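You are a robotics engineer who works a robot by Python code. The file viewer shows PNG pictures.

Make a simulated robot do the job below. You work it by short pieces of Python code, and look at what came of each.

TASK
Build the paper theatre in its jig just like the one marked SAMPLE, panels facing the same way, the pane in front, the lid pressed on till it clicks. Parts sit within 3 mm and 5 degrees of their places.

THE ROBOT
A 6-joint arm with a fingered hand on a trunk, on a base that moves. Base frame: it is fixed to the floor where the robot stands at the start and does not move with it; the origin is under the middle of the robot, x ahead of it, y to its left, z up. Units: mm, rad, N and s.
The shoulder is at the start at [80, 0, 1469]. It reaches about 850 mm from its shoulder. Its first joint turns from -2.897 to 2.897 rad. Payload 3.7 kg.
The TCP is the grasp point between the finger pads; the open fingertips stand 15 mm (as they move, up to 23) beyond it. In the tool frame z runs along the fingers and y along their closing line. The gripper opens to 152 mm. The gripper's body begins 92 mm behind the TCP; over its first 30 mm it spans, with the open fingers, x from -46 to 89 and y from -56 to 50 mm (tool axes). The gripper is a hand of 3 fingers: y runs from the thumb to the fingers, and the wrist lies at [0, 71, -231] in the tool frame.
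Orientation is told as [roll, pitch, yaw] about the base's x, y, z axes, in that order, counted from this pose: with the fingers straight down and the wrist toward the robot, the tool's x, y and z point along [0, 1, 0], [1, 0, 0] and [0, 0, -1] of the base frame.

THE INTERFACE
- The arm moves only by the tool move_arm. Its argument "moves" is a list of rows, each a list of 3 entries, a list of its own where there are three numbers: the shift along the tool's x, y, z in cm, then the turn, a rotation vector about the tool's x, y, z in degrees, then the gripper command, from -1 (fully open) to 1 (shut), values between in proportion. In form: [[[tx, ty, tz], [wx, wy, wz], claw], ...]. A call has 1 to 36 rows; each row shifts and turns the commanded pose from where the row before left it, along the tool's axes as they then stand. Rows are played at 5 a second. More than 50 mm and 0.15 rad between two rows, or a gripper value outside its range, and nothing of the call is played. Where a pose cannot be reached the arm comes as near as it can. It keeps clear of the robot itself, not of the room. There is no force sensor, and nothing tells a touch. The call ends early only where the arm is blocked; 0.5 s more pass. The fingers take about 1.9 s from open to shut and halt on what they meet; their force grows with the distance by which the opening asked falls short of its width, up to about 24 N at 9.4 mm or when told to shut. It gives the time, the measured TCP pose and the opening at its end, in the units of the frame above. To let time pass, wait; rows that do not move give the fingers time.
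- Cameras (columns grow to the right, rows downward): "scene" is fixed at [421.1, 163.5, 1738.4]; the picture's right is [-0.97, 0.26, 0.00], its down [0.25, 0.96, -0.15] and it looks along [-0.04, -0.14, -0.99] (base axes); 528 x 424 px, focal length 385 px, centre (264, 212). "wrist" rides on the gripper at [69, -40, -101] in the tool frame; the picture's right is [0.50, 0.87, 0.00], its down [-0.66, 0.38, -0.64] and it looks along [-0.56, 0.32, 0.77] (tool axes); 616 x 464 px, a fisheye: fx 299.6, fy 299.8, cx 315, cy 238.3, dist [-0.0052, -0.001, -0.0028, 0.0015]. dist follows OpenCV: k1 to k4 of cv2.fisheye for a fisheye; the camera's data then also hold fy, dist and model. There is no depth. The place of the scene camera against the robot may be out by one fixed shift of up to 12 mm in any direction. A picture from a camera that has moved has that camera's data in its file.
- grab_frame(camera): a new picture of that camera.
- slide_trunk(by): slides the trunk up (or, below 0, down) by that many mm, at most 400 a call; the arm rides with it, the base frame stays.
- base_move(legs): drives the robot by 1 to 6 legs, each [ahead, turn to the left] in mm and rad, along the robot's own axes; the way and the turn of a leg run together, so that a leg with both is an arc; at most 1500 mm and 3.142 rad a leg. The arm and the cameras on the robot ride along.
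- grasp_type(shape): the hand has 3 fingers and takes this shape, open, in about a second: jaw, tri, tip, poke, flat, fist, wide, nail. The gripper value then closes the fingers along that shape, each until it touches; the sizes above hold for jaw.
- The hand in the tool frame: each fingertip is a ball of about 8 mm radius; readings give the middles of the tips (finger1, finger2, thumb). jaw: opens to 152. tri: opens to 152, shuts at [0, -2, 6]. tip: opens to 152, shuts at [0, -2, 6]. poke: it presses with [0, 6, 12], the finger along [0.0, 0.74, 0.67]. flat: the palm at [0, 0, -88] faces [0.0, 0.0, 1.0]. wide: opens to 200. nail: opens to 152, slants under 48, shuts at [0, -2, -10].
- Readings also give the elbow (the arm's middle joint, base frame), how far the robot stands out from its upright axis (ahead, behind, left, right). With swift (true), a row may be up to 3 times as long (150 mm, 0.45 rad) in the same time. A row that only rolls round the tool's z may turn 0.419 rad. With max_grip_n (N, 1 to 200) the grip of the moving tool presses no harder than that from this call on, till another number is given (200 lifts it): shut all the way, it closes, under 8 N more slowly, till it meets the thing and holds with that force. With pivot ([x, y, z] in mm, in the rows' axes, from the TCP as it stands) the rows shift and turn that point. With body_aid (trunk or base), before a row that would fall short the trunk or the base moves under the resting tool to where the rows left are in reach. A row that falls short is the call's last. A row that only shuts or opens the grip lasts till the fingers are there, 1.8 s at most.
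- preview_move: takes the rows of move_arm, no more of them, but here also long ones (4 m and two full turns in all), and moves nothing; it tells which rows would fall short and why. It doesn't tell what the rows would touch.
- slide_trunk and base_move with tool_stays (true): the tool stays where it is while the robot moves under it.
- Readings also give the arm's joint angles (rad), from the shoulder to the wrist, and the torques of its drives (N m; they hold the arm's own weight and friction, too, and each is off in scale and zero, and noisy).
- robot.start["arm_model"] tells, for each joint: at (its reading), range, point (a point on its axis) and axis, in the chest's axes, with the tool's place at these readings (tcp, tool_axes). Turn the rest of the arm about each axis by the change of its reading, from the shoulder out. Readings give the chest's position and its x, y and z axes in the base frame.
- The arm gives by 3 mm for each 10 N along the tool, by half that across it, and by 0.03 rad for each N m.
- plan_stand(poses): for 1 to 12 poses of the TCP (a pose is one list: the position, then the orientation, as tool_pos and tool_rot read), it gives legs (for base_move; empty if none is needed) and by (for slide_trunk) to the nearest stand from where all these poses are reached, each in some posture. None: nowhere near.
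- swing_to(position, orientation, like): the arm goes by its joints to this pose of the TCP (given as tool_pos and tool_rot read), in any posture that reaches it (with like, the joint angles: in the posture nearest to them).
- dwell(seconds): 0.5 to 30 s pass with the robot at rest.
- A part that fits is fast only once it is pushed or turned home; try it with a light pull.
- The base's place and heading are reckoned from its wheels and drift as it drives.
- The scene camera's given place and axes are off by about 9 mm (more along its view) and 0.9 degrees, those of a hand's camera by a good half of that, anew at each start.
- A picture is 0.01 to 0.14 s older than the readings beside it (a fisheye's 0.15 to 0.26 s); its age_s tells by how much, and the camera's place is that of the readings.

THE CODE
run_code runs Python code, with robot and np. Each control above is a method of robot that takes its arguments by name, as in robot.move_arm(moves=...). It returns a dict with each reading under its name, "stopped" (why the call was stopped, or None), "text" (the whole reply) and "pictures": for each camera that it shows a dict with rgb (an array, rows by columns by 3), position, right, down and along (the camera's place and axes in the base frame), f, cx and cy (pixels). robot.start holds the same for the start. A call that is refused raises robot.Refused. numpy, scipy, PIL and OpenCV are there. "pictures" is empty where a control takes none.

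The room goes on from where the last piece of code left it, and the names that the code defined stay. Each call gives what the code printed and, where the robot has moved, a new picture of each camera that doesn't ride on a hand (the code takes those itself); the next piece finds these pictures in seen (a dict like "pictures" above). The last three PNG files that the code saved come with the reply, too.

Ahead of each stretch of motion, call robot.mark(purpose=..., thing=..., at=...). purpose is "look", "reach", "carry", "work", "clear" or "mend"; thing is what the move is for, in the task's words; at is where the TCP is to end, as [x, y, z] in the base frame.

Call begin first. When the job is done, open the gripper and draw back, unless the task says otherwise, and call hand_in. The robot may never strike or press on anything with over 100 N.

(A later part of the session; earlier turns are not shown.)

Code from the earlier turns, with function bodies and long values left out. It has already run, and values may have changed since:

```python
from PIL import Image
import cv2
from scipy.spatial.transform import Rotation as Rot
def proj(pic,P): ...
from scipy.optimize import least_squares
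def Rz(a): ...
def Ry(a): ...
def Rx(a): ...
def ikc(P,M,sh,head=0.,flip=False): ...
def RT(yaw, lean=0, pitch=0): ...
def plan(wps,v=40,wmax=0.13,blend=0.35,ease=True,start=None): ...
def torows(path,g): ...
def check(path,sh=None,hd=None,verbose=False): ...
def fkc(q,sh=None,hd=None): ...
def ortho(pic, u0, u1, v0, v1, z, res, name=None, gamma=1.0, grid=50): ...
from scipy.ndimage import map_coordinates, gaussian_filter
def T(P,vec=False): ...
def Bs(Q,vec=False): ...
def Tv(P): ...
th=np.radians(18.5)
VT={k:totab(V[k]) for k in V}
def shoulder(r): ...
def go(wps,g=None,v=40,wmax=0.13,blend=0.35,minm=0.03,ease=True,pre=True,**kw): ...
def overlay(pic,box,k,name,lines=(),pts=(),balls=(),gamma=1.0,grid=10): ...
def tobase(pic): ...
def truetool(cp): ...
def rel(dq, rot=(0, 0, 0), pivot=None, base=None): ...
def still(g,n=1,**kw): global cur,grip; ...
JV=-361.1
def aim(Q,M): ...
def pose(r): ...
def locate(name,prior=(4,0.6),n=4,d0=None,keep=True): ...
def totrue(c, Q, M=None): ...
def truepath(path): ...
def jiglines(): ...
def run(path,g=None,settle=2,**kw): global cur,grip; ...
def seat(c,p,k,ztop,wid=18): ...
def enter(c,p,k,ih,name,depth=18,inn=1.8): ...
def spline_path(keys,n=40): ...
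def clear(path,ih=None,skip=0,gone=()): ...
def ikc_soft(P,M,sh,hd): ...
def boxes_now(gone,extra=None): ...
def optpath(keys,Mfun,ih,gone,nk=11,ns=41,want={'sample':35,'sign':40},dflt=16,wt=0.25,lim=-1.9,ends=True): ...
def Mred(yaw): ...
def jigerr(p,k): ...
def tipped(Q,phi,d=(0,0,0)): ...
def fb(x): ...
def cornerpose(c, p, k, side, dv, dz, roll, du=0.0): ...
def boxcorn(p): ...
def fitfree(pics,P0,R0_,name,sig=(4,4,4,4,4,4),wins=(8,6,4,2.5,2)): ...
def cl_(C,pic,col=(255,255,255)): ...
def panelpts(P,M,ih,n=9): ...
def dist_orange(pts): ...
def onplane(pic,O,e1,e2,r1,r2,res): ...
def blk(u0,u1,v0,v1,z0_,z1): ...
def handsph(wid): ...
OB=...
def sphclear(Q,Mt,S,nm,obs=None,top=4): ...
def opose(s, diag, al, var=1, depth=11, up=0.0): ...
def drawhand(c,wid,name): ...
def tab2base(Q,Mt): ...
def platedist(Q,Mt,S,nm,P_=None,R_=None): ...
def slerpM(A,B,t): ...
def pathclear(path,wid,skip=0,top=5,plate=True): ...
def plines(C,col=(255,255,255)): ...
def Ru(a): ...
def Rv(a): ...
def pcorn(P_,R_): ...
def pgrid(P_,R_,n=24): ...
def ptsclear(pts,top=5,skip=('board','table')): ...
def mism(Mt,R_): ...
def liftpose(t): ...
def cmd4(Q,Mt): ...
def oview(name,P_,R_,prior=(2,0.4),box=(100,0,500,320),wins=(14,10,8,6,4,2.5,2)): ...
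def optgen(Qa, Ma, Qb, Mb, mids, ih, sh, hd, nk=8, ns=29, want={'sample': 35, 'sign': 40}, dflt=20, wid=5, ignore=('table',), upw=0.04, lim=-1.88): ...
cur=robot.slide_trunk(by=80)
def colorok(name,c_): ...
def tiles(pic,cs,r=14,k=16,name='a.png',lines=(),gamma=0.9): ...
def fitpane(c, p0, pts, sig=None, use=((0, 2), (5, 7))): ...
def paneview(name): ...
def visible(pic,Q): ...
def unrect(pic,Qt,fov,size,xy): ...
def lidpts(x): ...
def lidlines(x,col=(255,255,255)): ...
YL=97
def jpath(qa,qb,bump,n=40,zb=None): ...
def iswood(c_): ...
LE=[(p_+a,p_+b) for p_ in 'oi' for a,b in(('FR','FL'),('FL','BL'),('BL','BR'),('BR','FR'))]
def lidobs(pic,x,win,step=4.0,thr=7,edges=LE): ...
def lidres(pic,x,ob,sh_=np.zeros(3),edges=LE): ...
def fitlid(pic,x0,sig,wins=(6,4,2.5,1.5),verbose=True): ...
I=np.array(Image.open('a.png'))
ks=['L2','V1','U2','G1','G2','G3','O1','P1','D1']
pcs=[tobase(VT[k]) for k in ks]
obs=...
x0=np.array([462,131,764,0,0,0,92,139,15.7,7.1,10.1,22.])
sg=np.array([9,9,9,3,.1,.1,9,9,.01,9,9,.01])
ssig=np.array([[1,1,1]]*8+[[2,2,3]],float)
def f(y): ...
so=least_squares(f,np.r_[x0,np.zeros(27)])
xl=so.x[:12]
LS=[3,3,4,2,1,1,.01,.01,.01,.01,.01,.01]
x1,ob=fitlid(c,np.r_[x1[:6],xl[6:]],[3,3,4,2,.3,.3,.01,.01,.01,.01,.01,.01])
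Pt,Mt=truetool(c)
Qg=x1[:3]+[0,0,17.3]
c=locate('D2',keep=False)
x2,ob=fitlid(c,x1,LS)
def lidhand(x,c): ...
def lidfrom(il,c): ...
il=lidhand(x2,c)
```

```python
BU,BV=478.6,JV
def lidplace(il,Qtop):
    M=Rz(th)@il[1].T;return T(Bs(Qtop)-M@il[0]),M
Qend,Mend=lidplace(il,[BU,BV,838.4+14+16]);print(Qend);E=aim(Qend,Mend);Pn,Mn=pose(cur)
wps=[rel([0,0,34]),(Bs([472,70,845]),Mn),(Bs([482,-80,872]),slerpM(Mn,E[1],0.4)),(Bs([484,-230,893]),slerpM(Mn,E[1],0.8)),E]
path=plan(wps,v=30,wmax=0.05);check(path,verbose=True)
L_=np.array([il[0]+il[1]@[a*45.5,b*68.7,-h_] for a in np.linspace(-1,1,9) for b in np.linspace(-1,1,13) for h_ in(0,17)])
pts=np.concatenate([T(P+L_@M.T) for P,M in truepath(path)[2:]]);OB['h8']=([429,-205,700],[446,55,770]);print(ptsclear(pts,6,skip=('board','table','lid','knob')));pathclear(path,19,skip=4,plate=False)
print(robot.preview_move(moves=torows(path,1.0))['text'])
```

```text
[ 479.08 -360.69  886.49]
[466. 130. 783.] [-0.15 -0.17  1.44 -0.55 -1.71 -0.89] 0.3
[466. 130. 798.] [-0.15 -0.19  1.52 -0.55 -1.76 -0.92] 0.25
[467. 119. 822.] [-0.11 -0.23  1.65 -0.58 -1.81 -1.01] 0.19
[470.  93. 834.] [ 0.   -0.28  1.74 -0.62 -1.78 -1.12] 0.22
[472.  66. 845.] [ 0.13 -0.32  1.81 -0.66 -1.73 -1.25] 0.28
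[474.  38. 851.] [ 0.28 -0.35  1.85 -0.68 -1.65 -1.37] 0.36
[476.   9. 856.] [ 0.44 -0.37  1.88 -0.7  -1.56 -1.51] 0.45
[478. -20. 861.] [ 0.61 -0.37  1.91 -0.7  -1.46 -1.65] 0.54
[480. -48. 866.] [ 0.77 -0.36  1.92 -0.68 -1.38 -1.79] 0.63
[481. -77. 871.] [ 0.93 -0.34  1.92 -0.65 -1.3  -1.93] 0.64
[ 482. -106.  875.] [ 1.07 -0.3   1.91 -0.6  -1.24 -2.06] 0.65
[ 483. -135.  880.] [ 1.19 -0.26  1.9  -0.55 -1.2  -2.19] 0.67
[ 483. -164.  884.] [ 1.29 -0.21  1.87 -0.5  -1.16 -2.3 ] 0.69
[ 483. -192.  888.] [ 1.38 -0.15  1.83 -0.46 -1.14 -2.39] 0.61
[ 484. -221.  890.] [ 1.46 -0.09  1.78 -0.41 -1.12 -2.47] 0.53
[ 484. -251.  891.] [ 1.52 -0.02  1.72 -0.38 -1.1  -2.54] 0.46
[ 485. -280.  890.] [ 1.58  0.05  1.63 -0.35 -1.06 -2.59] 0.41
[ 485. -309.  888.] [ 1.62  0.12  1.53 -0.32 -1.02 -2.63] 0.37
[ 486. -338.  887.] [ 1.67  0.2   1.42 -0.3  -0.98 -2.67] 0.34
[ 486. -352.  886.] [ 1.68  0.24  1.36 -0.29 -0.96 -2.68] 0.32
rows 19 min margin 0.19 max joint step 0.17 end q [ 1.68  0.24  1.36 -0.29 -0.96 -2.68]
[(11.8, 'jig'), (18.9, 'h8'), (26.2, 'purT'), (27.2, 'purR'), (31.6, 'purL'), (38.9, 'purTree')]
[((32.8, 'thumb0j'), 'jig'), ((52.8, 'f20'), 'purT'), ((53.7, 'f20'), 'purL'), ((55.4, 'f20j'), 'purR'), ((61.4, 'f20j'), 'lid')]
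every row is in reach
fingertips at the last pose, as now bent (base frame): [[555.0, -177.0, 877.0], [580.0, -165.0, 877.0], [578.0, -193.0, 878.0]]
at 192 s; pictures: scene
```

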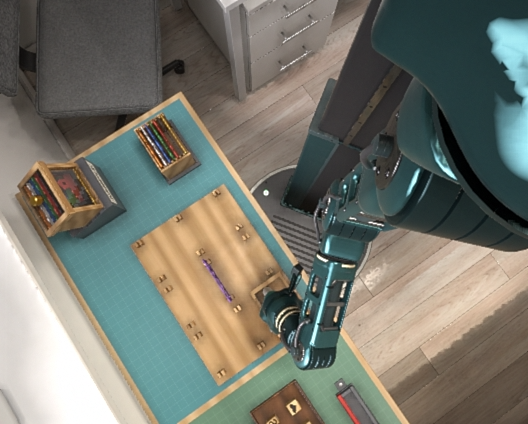

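```python
wps=[rel([0,0,34]),(Bs([484,70,848]),Mn),(Bs([491,-80,878]),slerpM(Mn,E[1],0.4)),(Bs([487,-230,896]),slerpM(Mn,E[1],0.8)),E]
path=plan(wps,v=30,wmax=0.05);check(path);print(min(ikc(P,M,*shoulder(cur))[1] for P,M in path))
pts=np.concatenate([T(P+L_@M.T) for P,M in truepath(path)[2:]]);print(ptsclear(pts,6,skip=('board','table','lid','knob')))
tx=robot.preview_move(moves=torows(path,1.0))['text'];print(tx)
def lidview(name,box=(110,0,520,340),k=3,extra=()):
    global il
    c=locate(name);x,ob=fitlid(c,lidfrom(il,c),LS,wins=(4,2.5,1.5));il2=lidhand(x,c)
    print('in hand',il2[0],np.degrees(Rot.from_matrix(il2[1]@il[1].T).as_rotvec()),cur['fingertips'],cur['width'],'torques',cur['joint torques'])
    overlay(c,box,k,'a.png',lines=lidlines(x)[:2]+jiglines()+list(extra),gamma=0.85,grid=50);return c,x,il2
if tx.startswith('every'):
    robot.mark(purpose='carry',thing='the lid',at=E[0].tolist())
    run(path,1.0,settle=3)
    c,x,il2=lidview('D3')
```

```text
rows 19 min margin 0.19 max joint step 0.16 end q [ 1.68  0.24  1.36 -0.29 -0.96 -2.68]
-0.34128021840198836
[(11.8, 'jig'), (18.3, 'purT'), (19.3, 'h8'), (19.3, 'purR'), (21.4, 'purL'), (30.3, 'purTree')]
every row is in reach
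fingertips at the last pose, as now bent (base frame): [[555.0, -177.0, 877.0], [580.0, -165.0, 877.0], [578.0, -193.0, 878.0]]
t 197.3 stopped None TCP [ 486.12 -349.79  882.9 ] y [-0.12, 0.993, 0.003] z [-0.002, 0.003, -1.0] w 18.5 q [1.674, 0.239, 0.0, 1.354, -0.297, -0.955, -2.67] chest 1466.5
   err to aim [ 0.26  2.62 -2.93] [0.29 0.21 0.16] tips [[13.8, 8.2, 6.4], [-14.4, 7.5, 5.8], [-0.3, -16.1, 5.2]]
grid n 81 med|r| 0.09 shift [-0.2   1.84  0.1 ] rot [-0.51 -0.72 -0.04] sd [0.36 0.43 0.47 0.11 0.08 0.03]
true TCP [ 480.72 -358.22  884.67] off [-5.68 -7.42  1.14] [ 0.1  -0.63 -0.25] y [-0.118, 0.993, 0.003] z [0.01, 0.004, -1.0]
lid [ 480.71 -358.56  866.85   -0.13    0.03   -1.13   90.97  137.36   15.7     7.04   10.1    22.  ] sd [0.09 0.1  0.29 0.07 0.3  0.3  0.01 0.01]
   {'oFRFL': (74, 0.04), 'oFLBL': (16, 0.09), 'oBLBR': (7, 0.37), 'oBRFR': (47, 0.01), 'iFRFL': (56, 0.12), 'iFLBL': (17, 0.25), 'iBLBR': (5, 0.14), 'iBRFR': (37, 0.04)}
in hand [ 0.23 -0.39 17.82] [0.8  0.69 0.36] [[13.8, 8.2, 6.4], [-14.4, 7.5, 5.8], [-0.3, -16.1, 5.2]] 18.5 torques [-0.09, 7.62, 0.07, 4.97, -0.32, 0.68, -0.01]
at 197 s; pictures: scene, a.png
```

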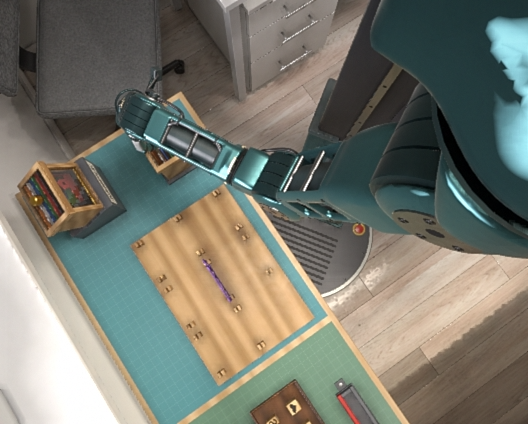

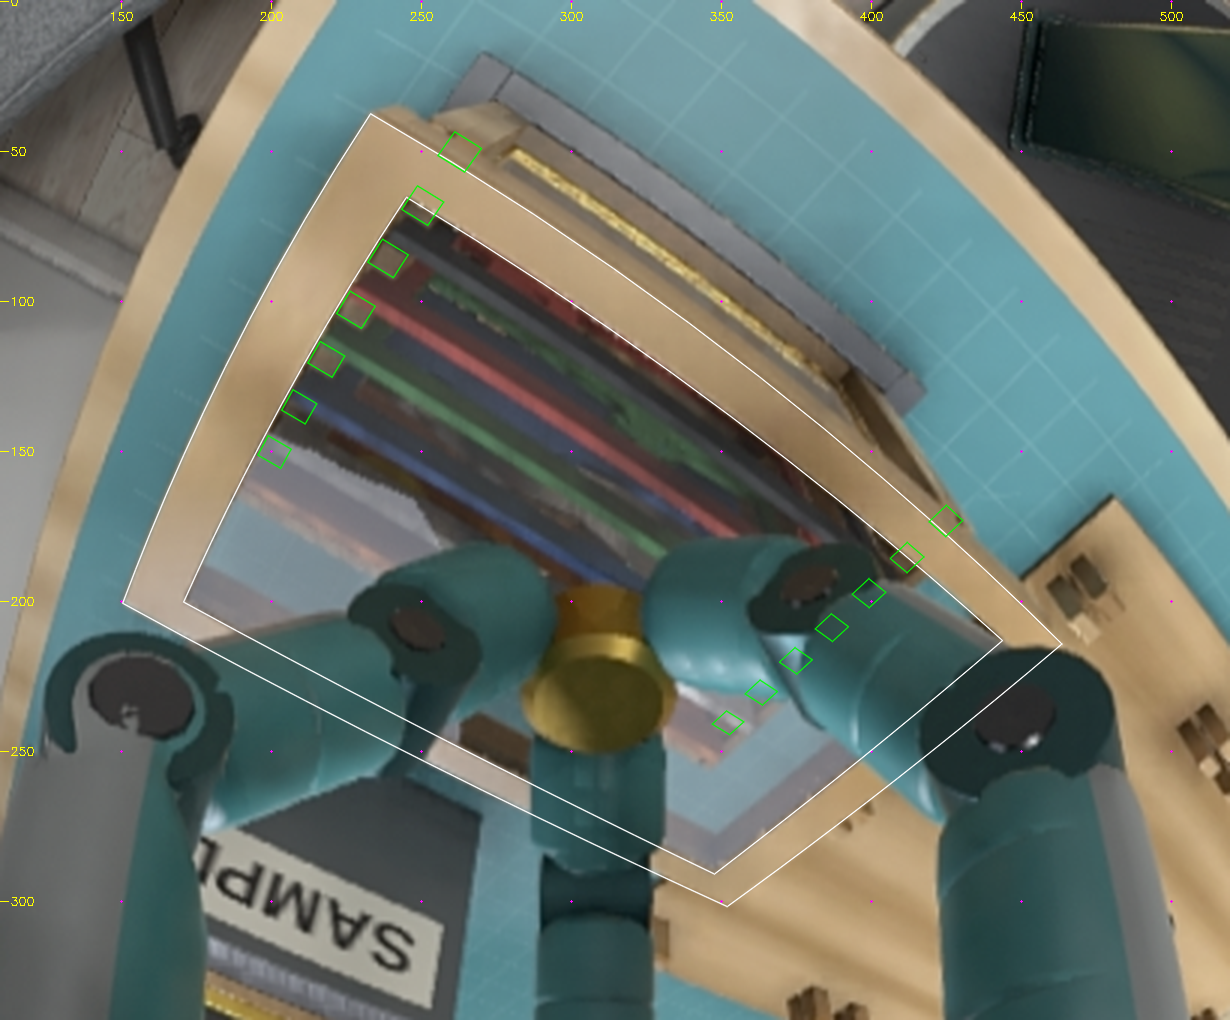

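```python
ims=[ortho(tobase(VT[k]),425,530,-435,-285,832.5,0.22,None,0.8,10) for k in ['V11','U4','P4','R9']]
Image.fromarray(np.vstack([np.hstack(ims[:2]),np.hstack(ims[2:])])).save('a.png')
ortho(c,410,530,-440,-280,832.5,0.14,'b.png',0.8,10);
```

```text
at 197 s; pictures: a.png, b.png
```

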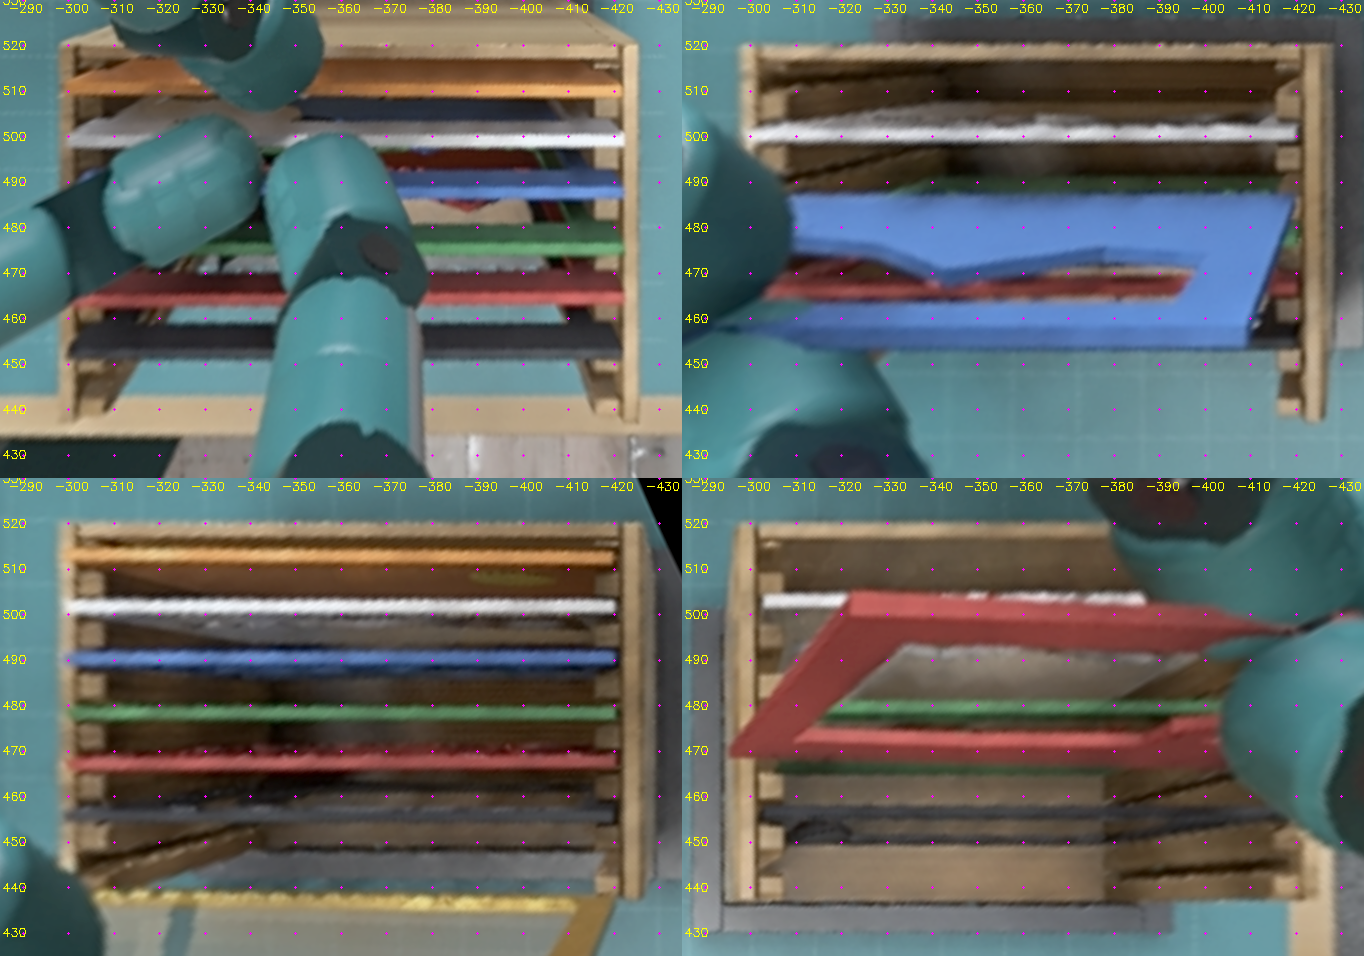

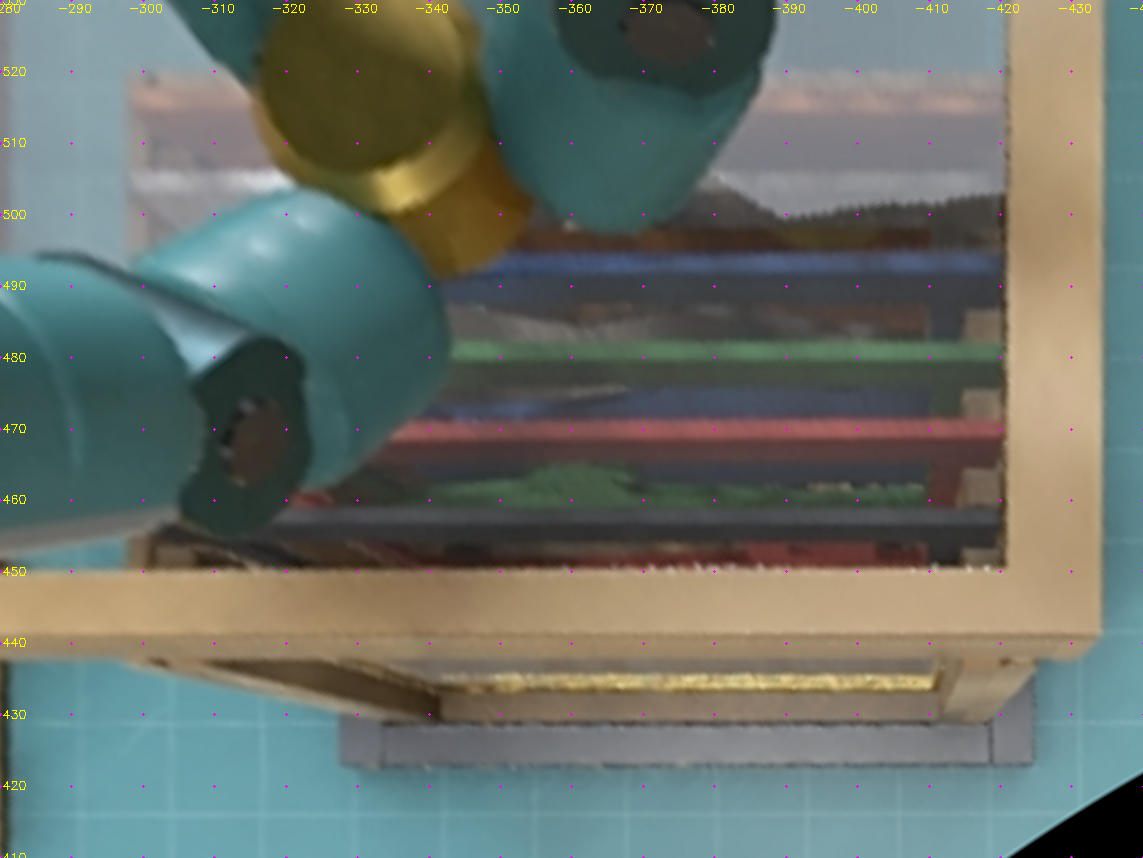

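```python
BU,BV=478.7,-361.3
il=((il[0]+il2[0])/2,slerpM(il[1],il2[1],0.5));xl[8]=17.0
def lidto(c,x,Qtop,gain=1.0):
    P,R_=Bs(x[:3]),Rz(th)@Rz(np.radians(x[3]))@Ry(np.radians(x[4]))@Rx(np.radians(x[5]))
    D=Rot.from_rotvec(gain*Rot.from_matrix(Rz(th)@R_.T).as_rotvec()).as_matrix()
    Pt,Mt=truetool(c);Pr,Mr=pose(cur);return Pr+(Bs(Qtop)+D@(Pt-P))-Pt,D@Mr
x=lidfrom(il,c);print(x[:6])
A=lidto(c,x,[BU,BV,860]);B=lidto(c,x,[BU,BV,853.5])
go([A,B],v=5,settle=3)
boxtop=[(Bs(np.array([[437.2,-425,832.5],[437.2,-297.7,832.5],[520.3,-297.7,832.5],[520.3,-425,832.5],[437.2,-425,832.5]])),(255,0,255))]
c,x,il2=lidview('D4',extra=boxtop);print('by held pose',lidfrom(il,c)[:6]-[BU,BV,0,0,0,0])
```

```text
[ 480.57 -358.64  866.72    0.06   -0.27   -0.69]
rows 4 min margin 0.32 max joint step 0.03 end q [ 1.69  0.26  1.28 -0.29 -0.91 -2.67]
t 199.2 stopped None TCP [ 486.36 -354.72  868.6 ] y [-0.123, 0.992, 0.007] z [-0.009, 0.006, -1.0] w 18.5 q [1.681, 0.26, 0.0, 1.272, -0.307, -0.902, -2.66] chest 1466.5
   err to aim [ 1.74 -1.05 -1.72] [-0.48  0.16  0.11] tips [[13.8, 8.2, 6.4], [-14.4, 7.5, 5.8], [-0.3, -16.1, 5.2]]
grid n 81 med|r| 0.11 shift [-0.56  0.2  -0.23] rot [-0.32 -0.55  0.03] sd [0.3  0.35 0.39 0.09 0.07 0.02]
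true TCP [ 478.85 -362.64  870.83] off [-6.31 -8.47  0.64] [ 0.2  -0.57 -0.18] y [-0.118, 0.993, 0.009] z [0.002, 0.009, -1.0]
lid [ 478.72 -362.89  853.13   -0.05    0.51   -0.66   90.97  137.36   17.      7.05   10.1    22.  ] sd [0.09 0.1  0.3  0.07 0.3  0.3  0.01 0.01]
   {'oFRFL': (74, -0.04), 'oFLBL': (16, 0.11), 'oBLBR': (6, 0.21), 'oBRFR': (47, 0.08), 'iFRFL': (63, 0.05), 'iFLBL': (17, 0.15), 'iBLBR': (6, 0.11), 'iBRFR': (39, 0.22)}
in hand [ 0.22 -0.4  17.7 ] [0.24 0.37 0.13] [[13.8, 8.2, 6.4], [-14.4, 7.5, 5.8], [-0.3, -16.1, 5.2]] 18.5 torques [-0.02, 8.02, 0.11, 4.79, -0.31, 0.66, -0.02]
by held pose [ -0.15  -1.66 852.88   0.08   0.17  -0.38]
at 199 s; pictures: scene, a.png
```

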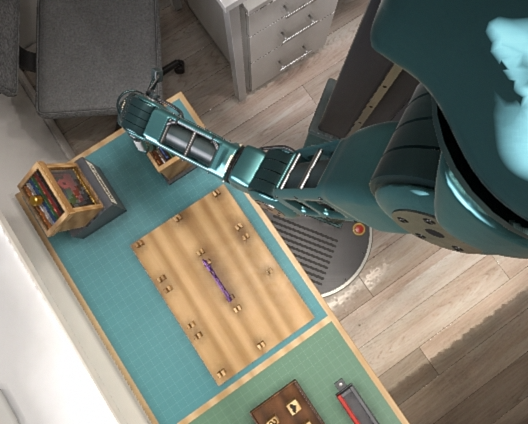

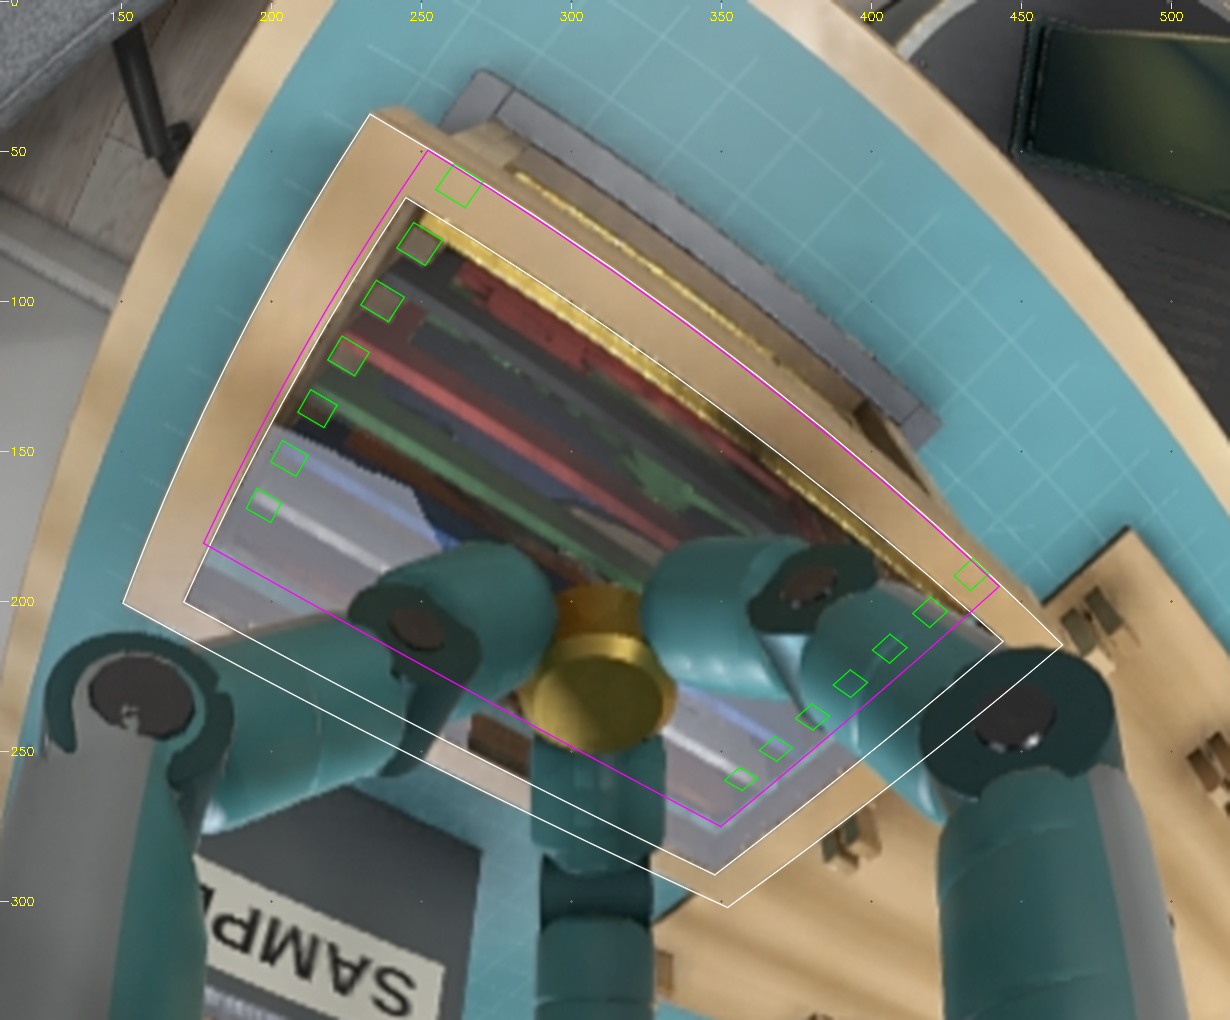

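```python
def enh(o,lo,hi): return np.clip((o.astype(float)-lo)/(hi-lo)*255,0,255).astype(np.uint8)
def gapview(c,z,name='a.png'):
    a=ortho(c,495,540,-320,-280,z,0.07,None,1.0,5);b=ortho(c,495,540,-435,-375,z,0.07,None,1.0,5)
    Image.fromarray(enh(np.hstack([a,b]),90,200)).save(name)
gapview(c,836.0);gapview(c,832.5,'b.png')
```

```text
at 199 s; pictures: a.png, b.png
```

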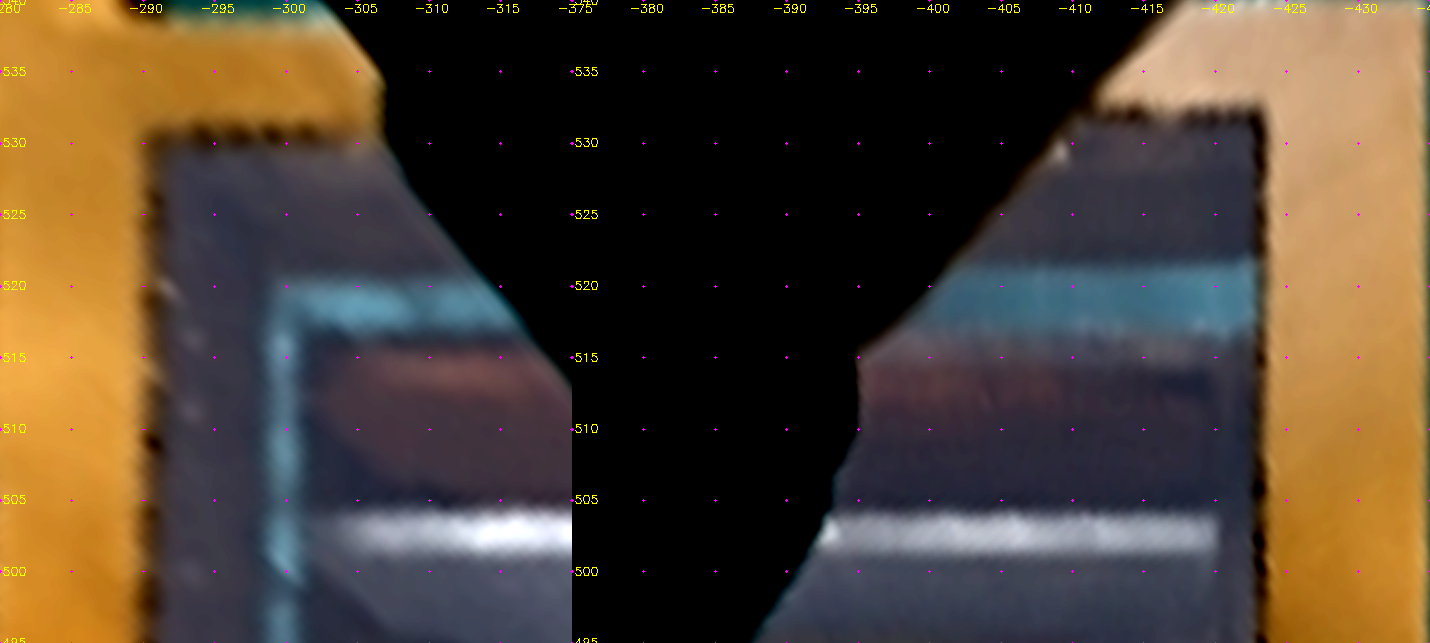

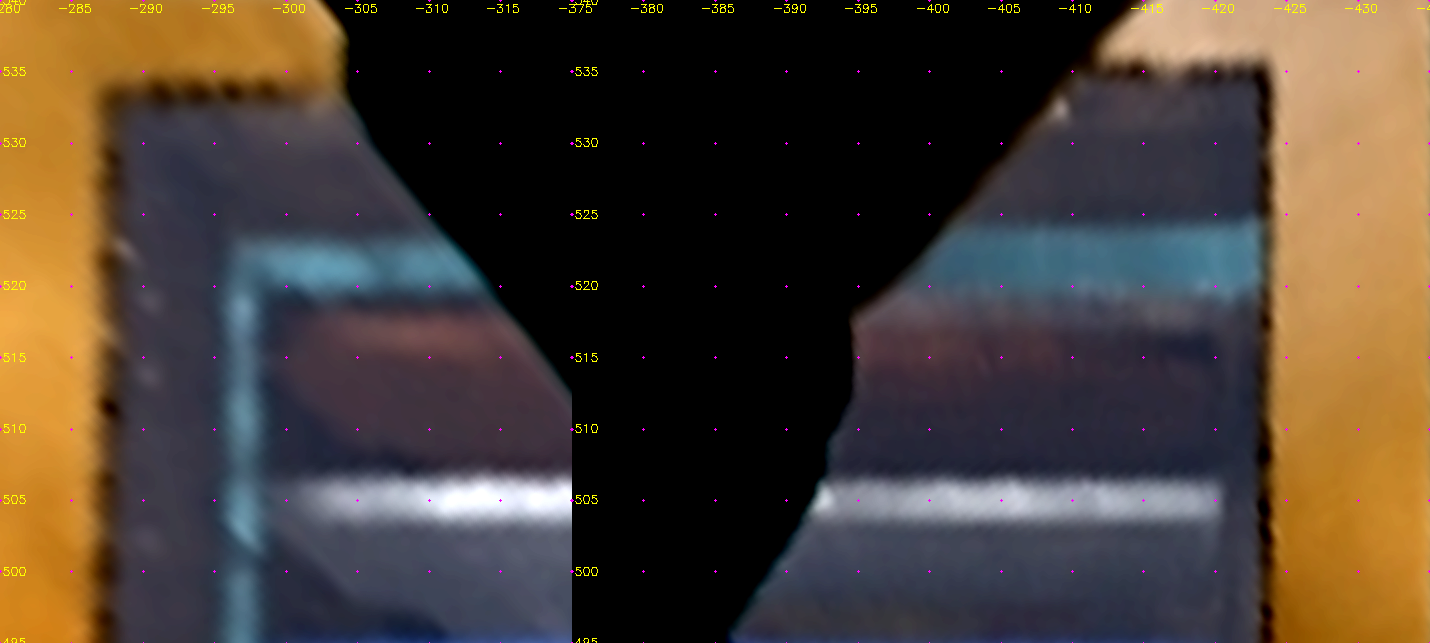

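```python
x=lidfrom(il,c)
A=lidto(c,x,[BU,BV,852.3],0.7);B=lidto(c,x,[BU,BV,849.7],0.7);C_=lidto(c,x,[BU,BV,847.0],0.7)
run([pose(cur),A,A,B,C_],1.0,settle=3)
c,x,il2=lidview('D5',extra=boxtop);print('by held pose',lidfrom(il,c)[:6]-[BU,BV,0,0,0,0]);gapview(c,832.5,'b.png')
```

```text
t 201.1 stopped None TCP [ 485.16 -352.32  864.7 ] y [-0.122, 0.992, 0.015] z [-0.003, 0.015, -1.0] w 18.5 q [1.682, 0.26, 0.0, 1.253, -0.3, -0.887, -2.656] chest 1466.5
   err to aim [-0.1   0.28  0.38] [ 0.24 -0.17  0.1 ] tips [[13.8, 8.2, 6.4], [-14.4, 7.5, 5.8], [-0.3, -16.1, 5.2]]
grid n 78 med|r| 0.08 shift [ 0.44  0.38 -0.14] rot [-0.31 -0.5   0.02] sd [0.29 0.35 0.34 0.09 0.06 0.02]
true TCP [ 478.95 -360.68  865.34] off [-5.37 -8.37  0.64] [ 0.15 -0.62 -0.18] y [-0.118, 0.993, 0.017] z [0.007, 0.018, -1.0]
lid [ 478.86 -360.81  847.51   -0.07    0.3    -0.18   90.97  137.36   17.      7.04   10.1    22.  ] sd [0.09 0.09 0.29 0.07 0.29 0.29 0.01 0.01]
   {'oFRFL': (74, 0.06), 'oFLBL': (17, -0.04), 'oBLBR': (7, 0.15), 'oBRFR': (47, 0.02), 'iFRFL': (63, 0.11), 'iFLBL': (17, 0.15), 'iBLBR': (5, -0.0), 'iBRFR': (40, 0.15)}
in hand [ 0.26 -0.42 17.82] [0.22 0.44 0.15] [[13.8, 8.2, 6.4], [-14.4, 7.5, 5.8], [-0.3, -16.1, 5.2]] 18.5 torques [-0.05, 8.07, 0.09, 4.78, -0.32, 0.67, -0.02]
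by held pose [  0.05   0.45 847.38   0.08  -0.12   0.1 ]
at 201 s; pictures: scene, a.png, b.png
```

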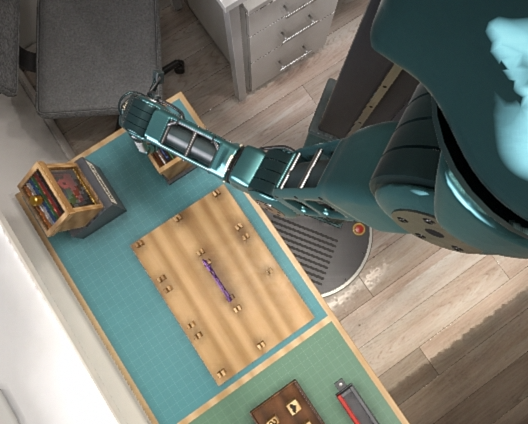

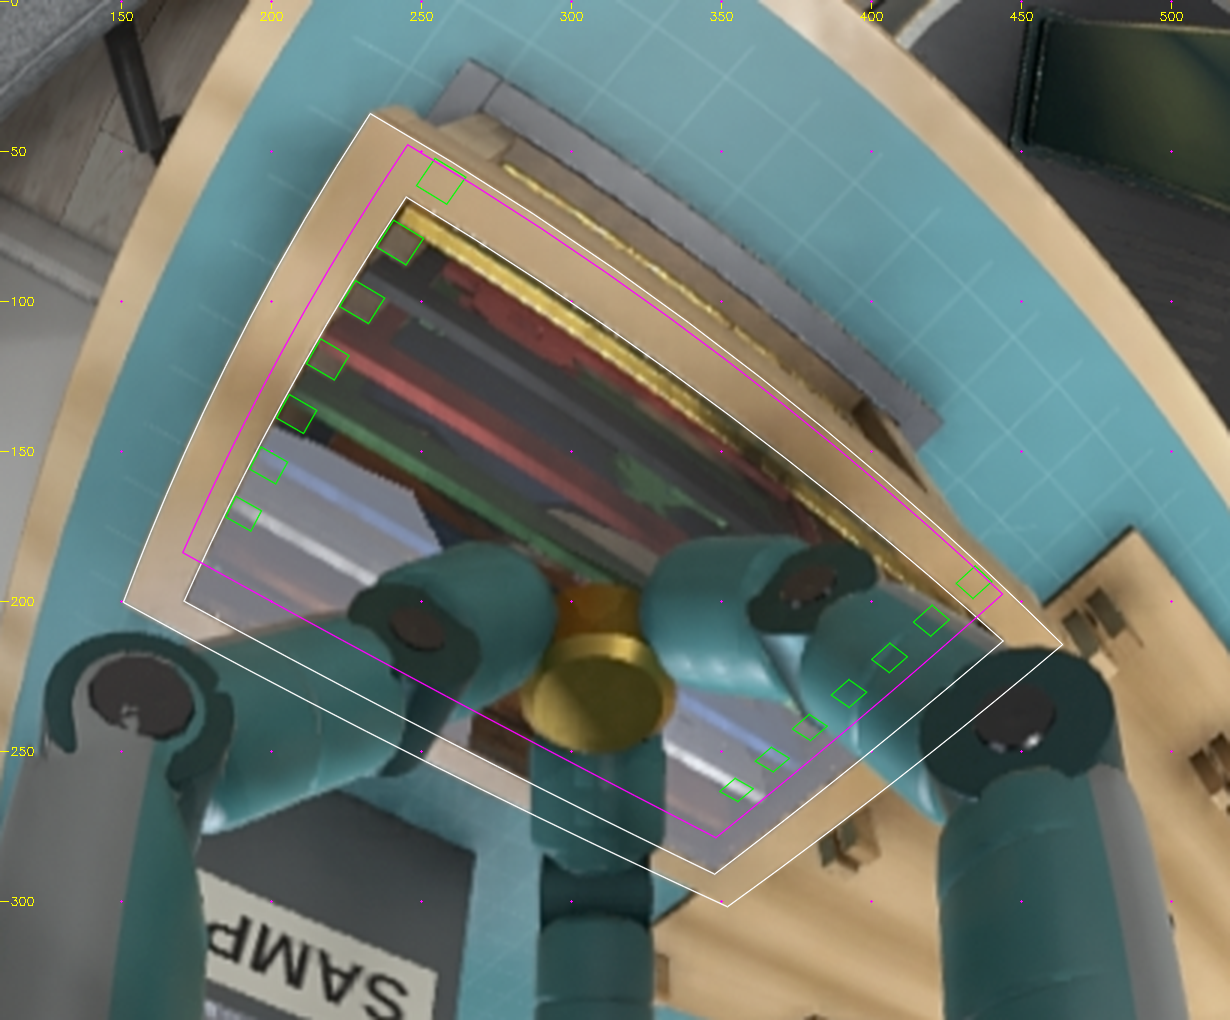

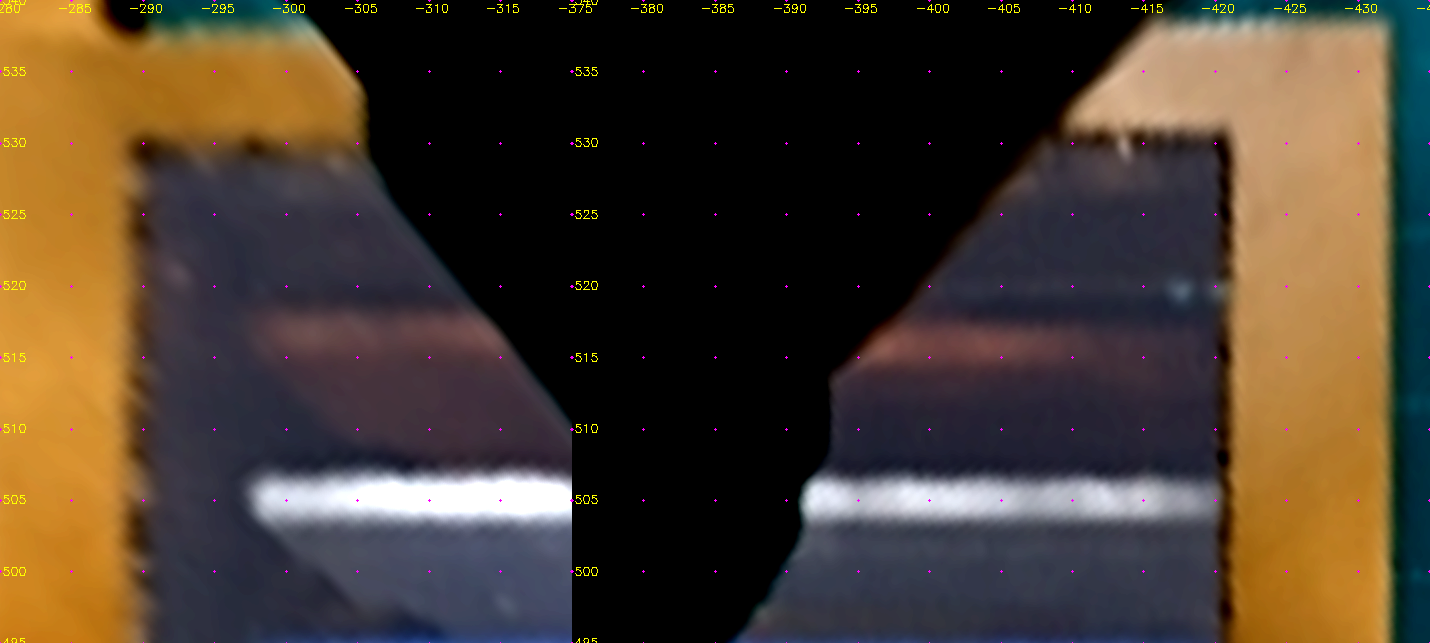

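```python
tau0=np.array(cur['joint torques']);P5_=pose(cur);zl5=847.45
def force(r):
    q=np.array(r['joint angles'])[[0,1,3,4,5,6]];J=np.array([(fkc(q+d)[0]-fkc(q-d)[0])/2e-4/1000 for d in np.eye(6)*1e-4])
    dt=(np.array(r['joint torques'])-tau0)[[0,1,3,4,5,6]];F=np.linalg.lstsq(J[:5],dt[:5],rcond=None)[0];return Tv(F).round(1)
robot.mark(purpose='work',thing='the lid',at=rel([0,0,-8])[0].tolist())
path=[P5_]+[rel([0,-0.3*min(1,d/3),-d],base=P5_) for d in(1.5,3,4.5,6,7.5)]
run(path,1.0,settle=3);print('force on lid',force(cur))
c,x,il2=lidview('D6',extra=boxtop);print('force',force(cur))
```

```text
t 203.2 stopped None TCP [ 484.4  -351.75  860.5 ] y [-0.122, 0.992, 0.012] z [-0.002, 0.012, -1.0] w 18.5 q [1.682, 0.264, 0.0, 1.23, -0.307, -0.866, -2.648] chest 1466.4
   err to aim [0.08 0.86 3.3 ] [-0.19 -0.07  0.05] tips [[13.8, 8.2, 6.4], [-13.0, 8.0, 6.1], [-0.3, -16.1, 5.2]]
force on lid [ 1.2 -0.6 -7.1]
grid n 77 med|r| 0.07 shift [-1.16  1.06 -0.44] rot [-0.18 -0.4  -0.11] sd [0.29 0.25 0.25 0.06 0.06 0.02]
true TCP [ 478.62 -360.82  861.49] off [-6.85 -7.63  0.3 ] [ 0.23 -0.59 -0.3 ] y [-0.118, 0.993, 0.013] z [0.009, 0.014, -1.0]
lid [ 478.51 -360.77  844.53   -0.02   -0.06    0.28   90.97  137.36   17.      7.04   10.1    22.  ] sd [0.08 0.09 0.27 0.07 0.26 0.3  0.01 0.01]
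   {'oFRFL': (75, 0.05), 'oFLBL': (17, 0.03), 'oBLBR': (7, 0.11), 'oBRFR': (47, 0.02), 'iFRFL': (64, 0.14), 'iFLBL': (18, 0.11), 'iBLBR': (6, 0.02), 'iBRFR': (39, 0.19)}
in hand [ 0.28 -0.16 16.96] [-0.39  0.09  0.12] [[13.8, 8.2, 6.4], [-13.0, 8.0, 6.1], [-0.3, -16.1, 5.2]] 18.5 torques [-0.34, 5.66, 0.1, 2.76, 0.19, 0.43, 0.09]
force [ 1.2 -0.6 -7.1]
at 203 s; pictures: scene, a.png
```

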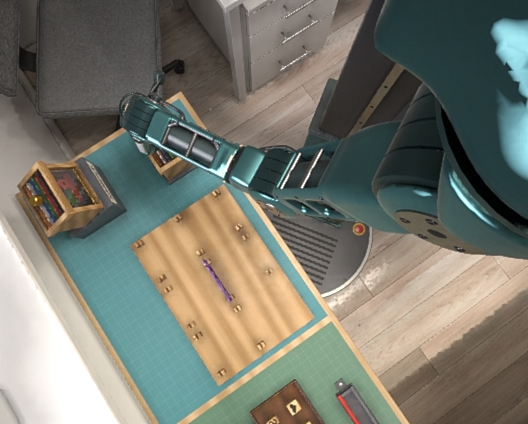

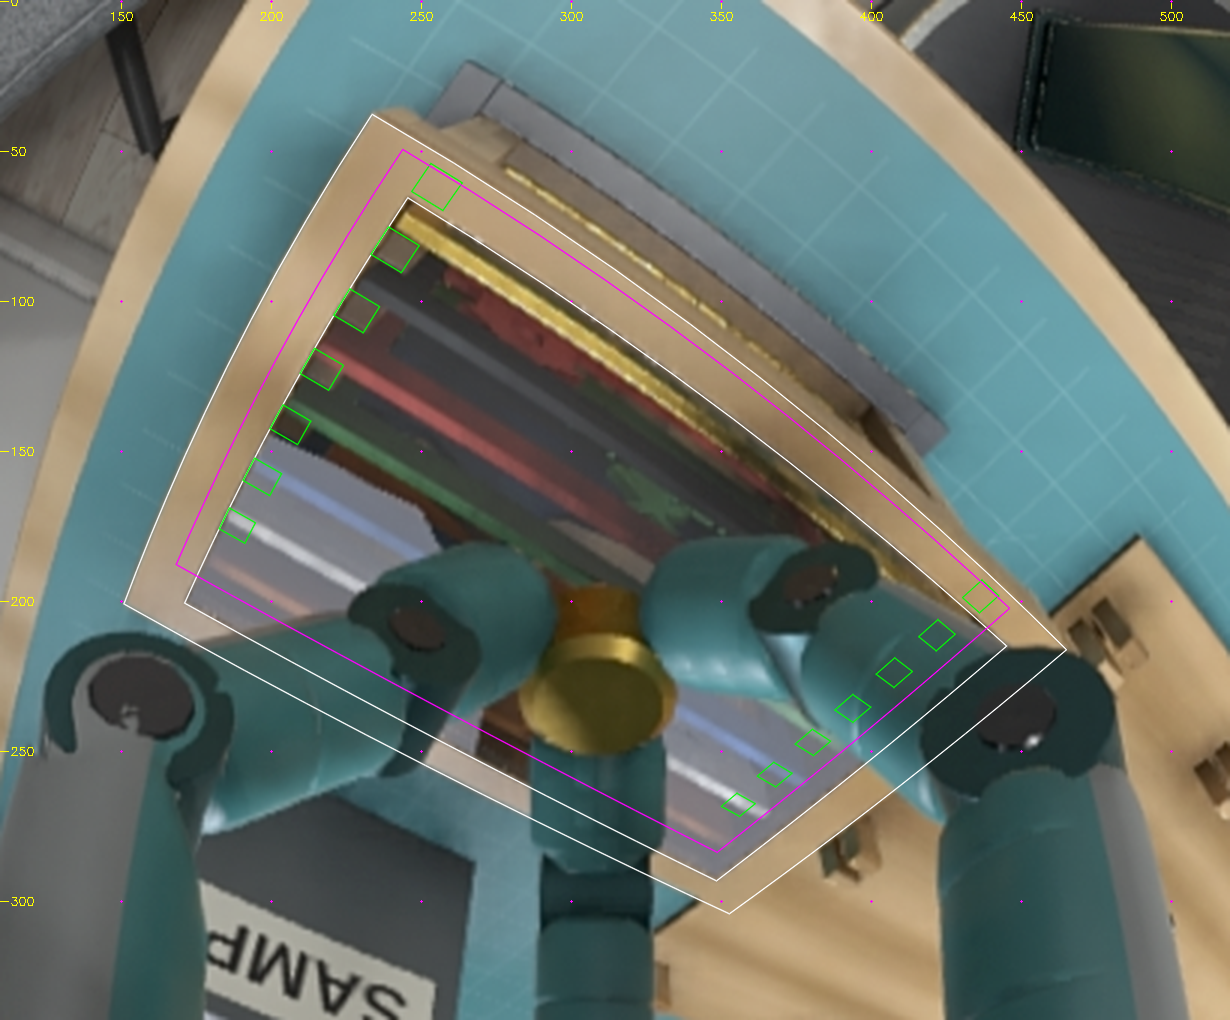

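```python
Pp=pose(cur)
run([Pp]+[rel([0,0,-d],base=Pp) for d in(1.25,2.5,3.75,5)],1.0,settle=3)
c,x,il2=lidview('D7',extra=boxtop);print('force',force(cur))
```

```text
t 205.1 stopped None TCP [ 486.02 -352.29  859.6 ] y [-0.124, 0.992, 0.009] z [-0.001, 0.009, -1.0] w 18.4 q [1.682, 0.265, 0.0, 1.22, -0.311, -0.855, -2.644] chest 1466.0
   err to aim [0.55 0.9  3.41] [-0.08 -0.04  0.02] tips [[14.0, 7.6, 5.4], [-13.0, 8.0, 4.9], [-0.3, -16.1, 5.2]]
grid n 70 med|r| 0.08 shift [-0.94 -1.08 -0.89] rot [-0.19 -0.26 -0.04] sd [0.28 0.31 0.33 0.08 0.07 0.02]
true TCP [ 478.65 -361.08  860.01] off [-7.03 -9.57 -0.35] [ 0.19 -0.52 -0.26] y [-0.118, 0.993, 0.01] z [0.01, 0.012, -1.0]
lid [ 478.53 -361.03  843.31   -0.01   -0.08    0.4    90.97  137.36   17.      7.04   10.1    22.  ] sd [0.08 0.09 0.27 0.06 0.27 0.29 0.01 0.01]
   {'oFRFL': (75, 0.07), 'oFLBL': (18, 0.08), 'oBLBR': (8, 0.23), 'oBRFR': (47, 0.05), 'iFRFL': (64, 0.13), 'iFLBL': (18, 0.17), 'iBLBR': (6, 0.11), 'iBRFR': (39, 0.1)}
in hand [ 0.3  -0.11 16.7 ] [-0.67  0.13  0.12] [[14.0, 7.6, 5.4], [-13.0, 8.0, 4.9], [-0.3, -16.1, 5.2]] 18.4 torques [-0.09, 3.93, 0.02, 1.39, 0.17, 0.27, 0.06]
force [  1.   -1.5 -11.9]
at 205 s; pictures: scene, a.png
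```

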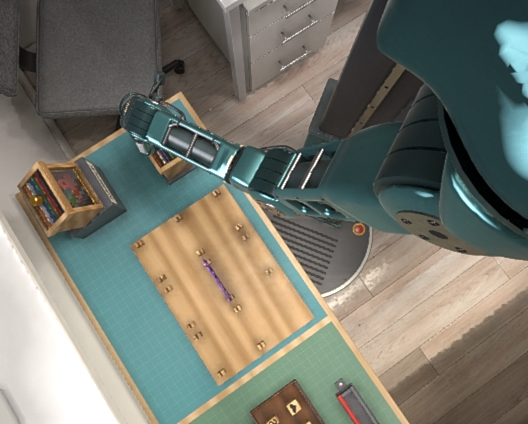

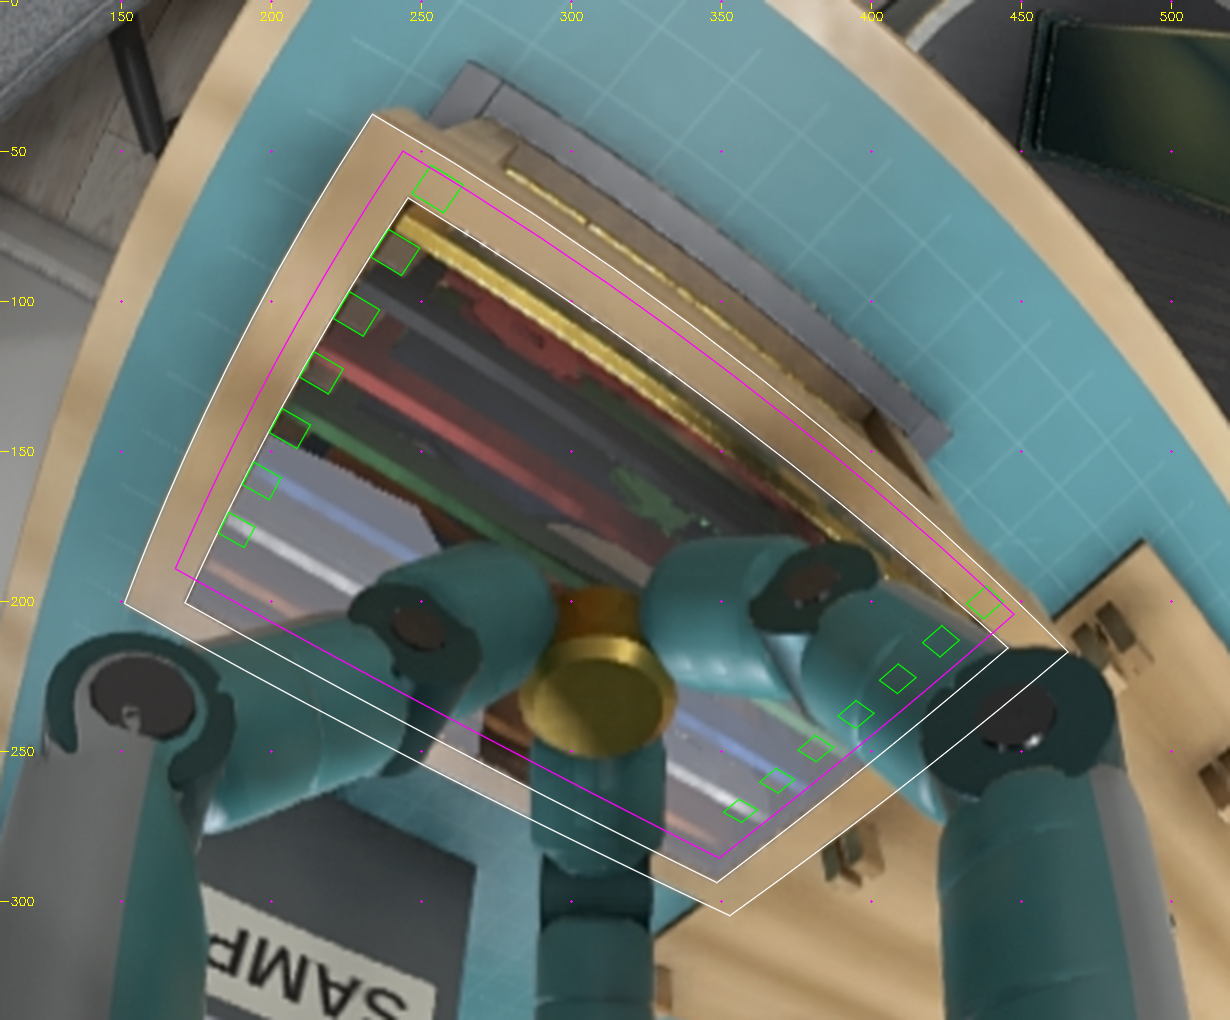

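```python
Pp=pose(cur)
run([Pp]+[rel([0,0,-d],base=Pp) for d in(2,4,6,8)],1.0,settle=3)
c,x,il2=lidview('D8',extra=boxtop);print('force',force(cur))
```

```text
t 206.7 stopped None TCP [ 485.79 -354.53  857.8 ] y [-0.115, 0.993, 0.008] z [0.001, 0.008, -1.0] w 20.2 q [1.682, 0.278, 0.0, 1.194, -0.318, -0.843, -2.63] chest 1468.2
   err to aim [ 0.11 -3.03  5.44] [-0.01 -0.01 -0.46] tips [[14.0, 7.6, 5.4], [-13.8, 8.3, 5.2], [0.3, -15.3, 4.4]]
grid n 72 med|r| 0.08 shift [-1.38 -0.28  0.04] rot [-0.1  -0.3  -0.06] sd [0.27 0.31 0.32 0.08 0.06 0.02]
true TCP [ 479.03 -362.07  858.39] off [-7.52 -8.87  0.56] [ 0.27 -0.57 -0.28] y [-0.112, 0.994, 0.01] z [0.012, 0.011, -1.0]
lid [ 478.68 -361.2   843.36   -0.03   -0.04    0.35   90.97  137.36   17.      7.04   10.1    22.  ] sd [0.08 0.09 0.26 0.06 0.25 0.28 0.01 0.01]
   {'oFRFL': (74, 0.09), 'oFLBL': (19, 0.08), 'oBLBR': (9, 0.21), 'oBRFR': (48, 0.04), 'iFRFL': (65, 0.11), 'iFLBL': (19, 0.15), 'iBLBR': (7, 0.23), 'iBRFR': (39, 0.26)}
in hand [ 0.45  0.76 15.03] [-0.67  0.28 -0.23] [[14.0, 7.6, 5.4], [-13.8, 8.3, 5.2], [0.3, -15.3, 4.4]] 20.2 torques [-0.06, 1.19, 0.11, -1.24, 0.47, 0.36, 0.2]
force [  2.6  -5.  -23.4]
at 207 s; pictures: scene, a.png
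```

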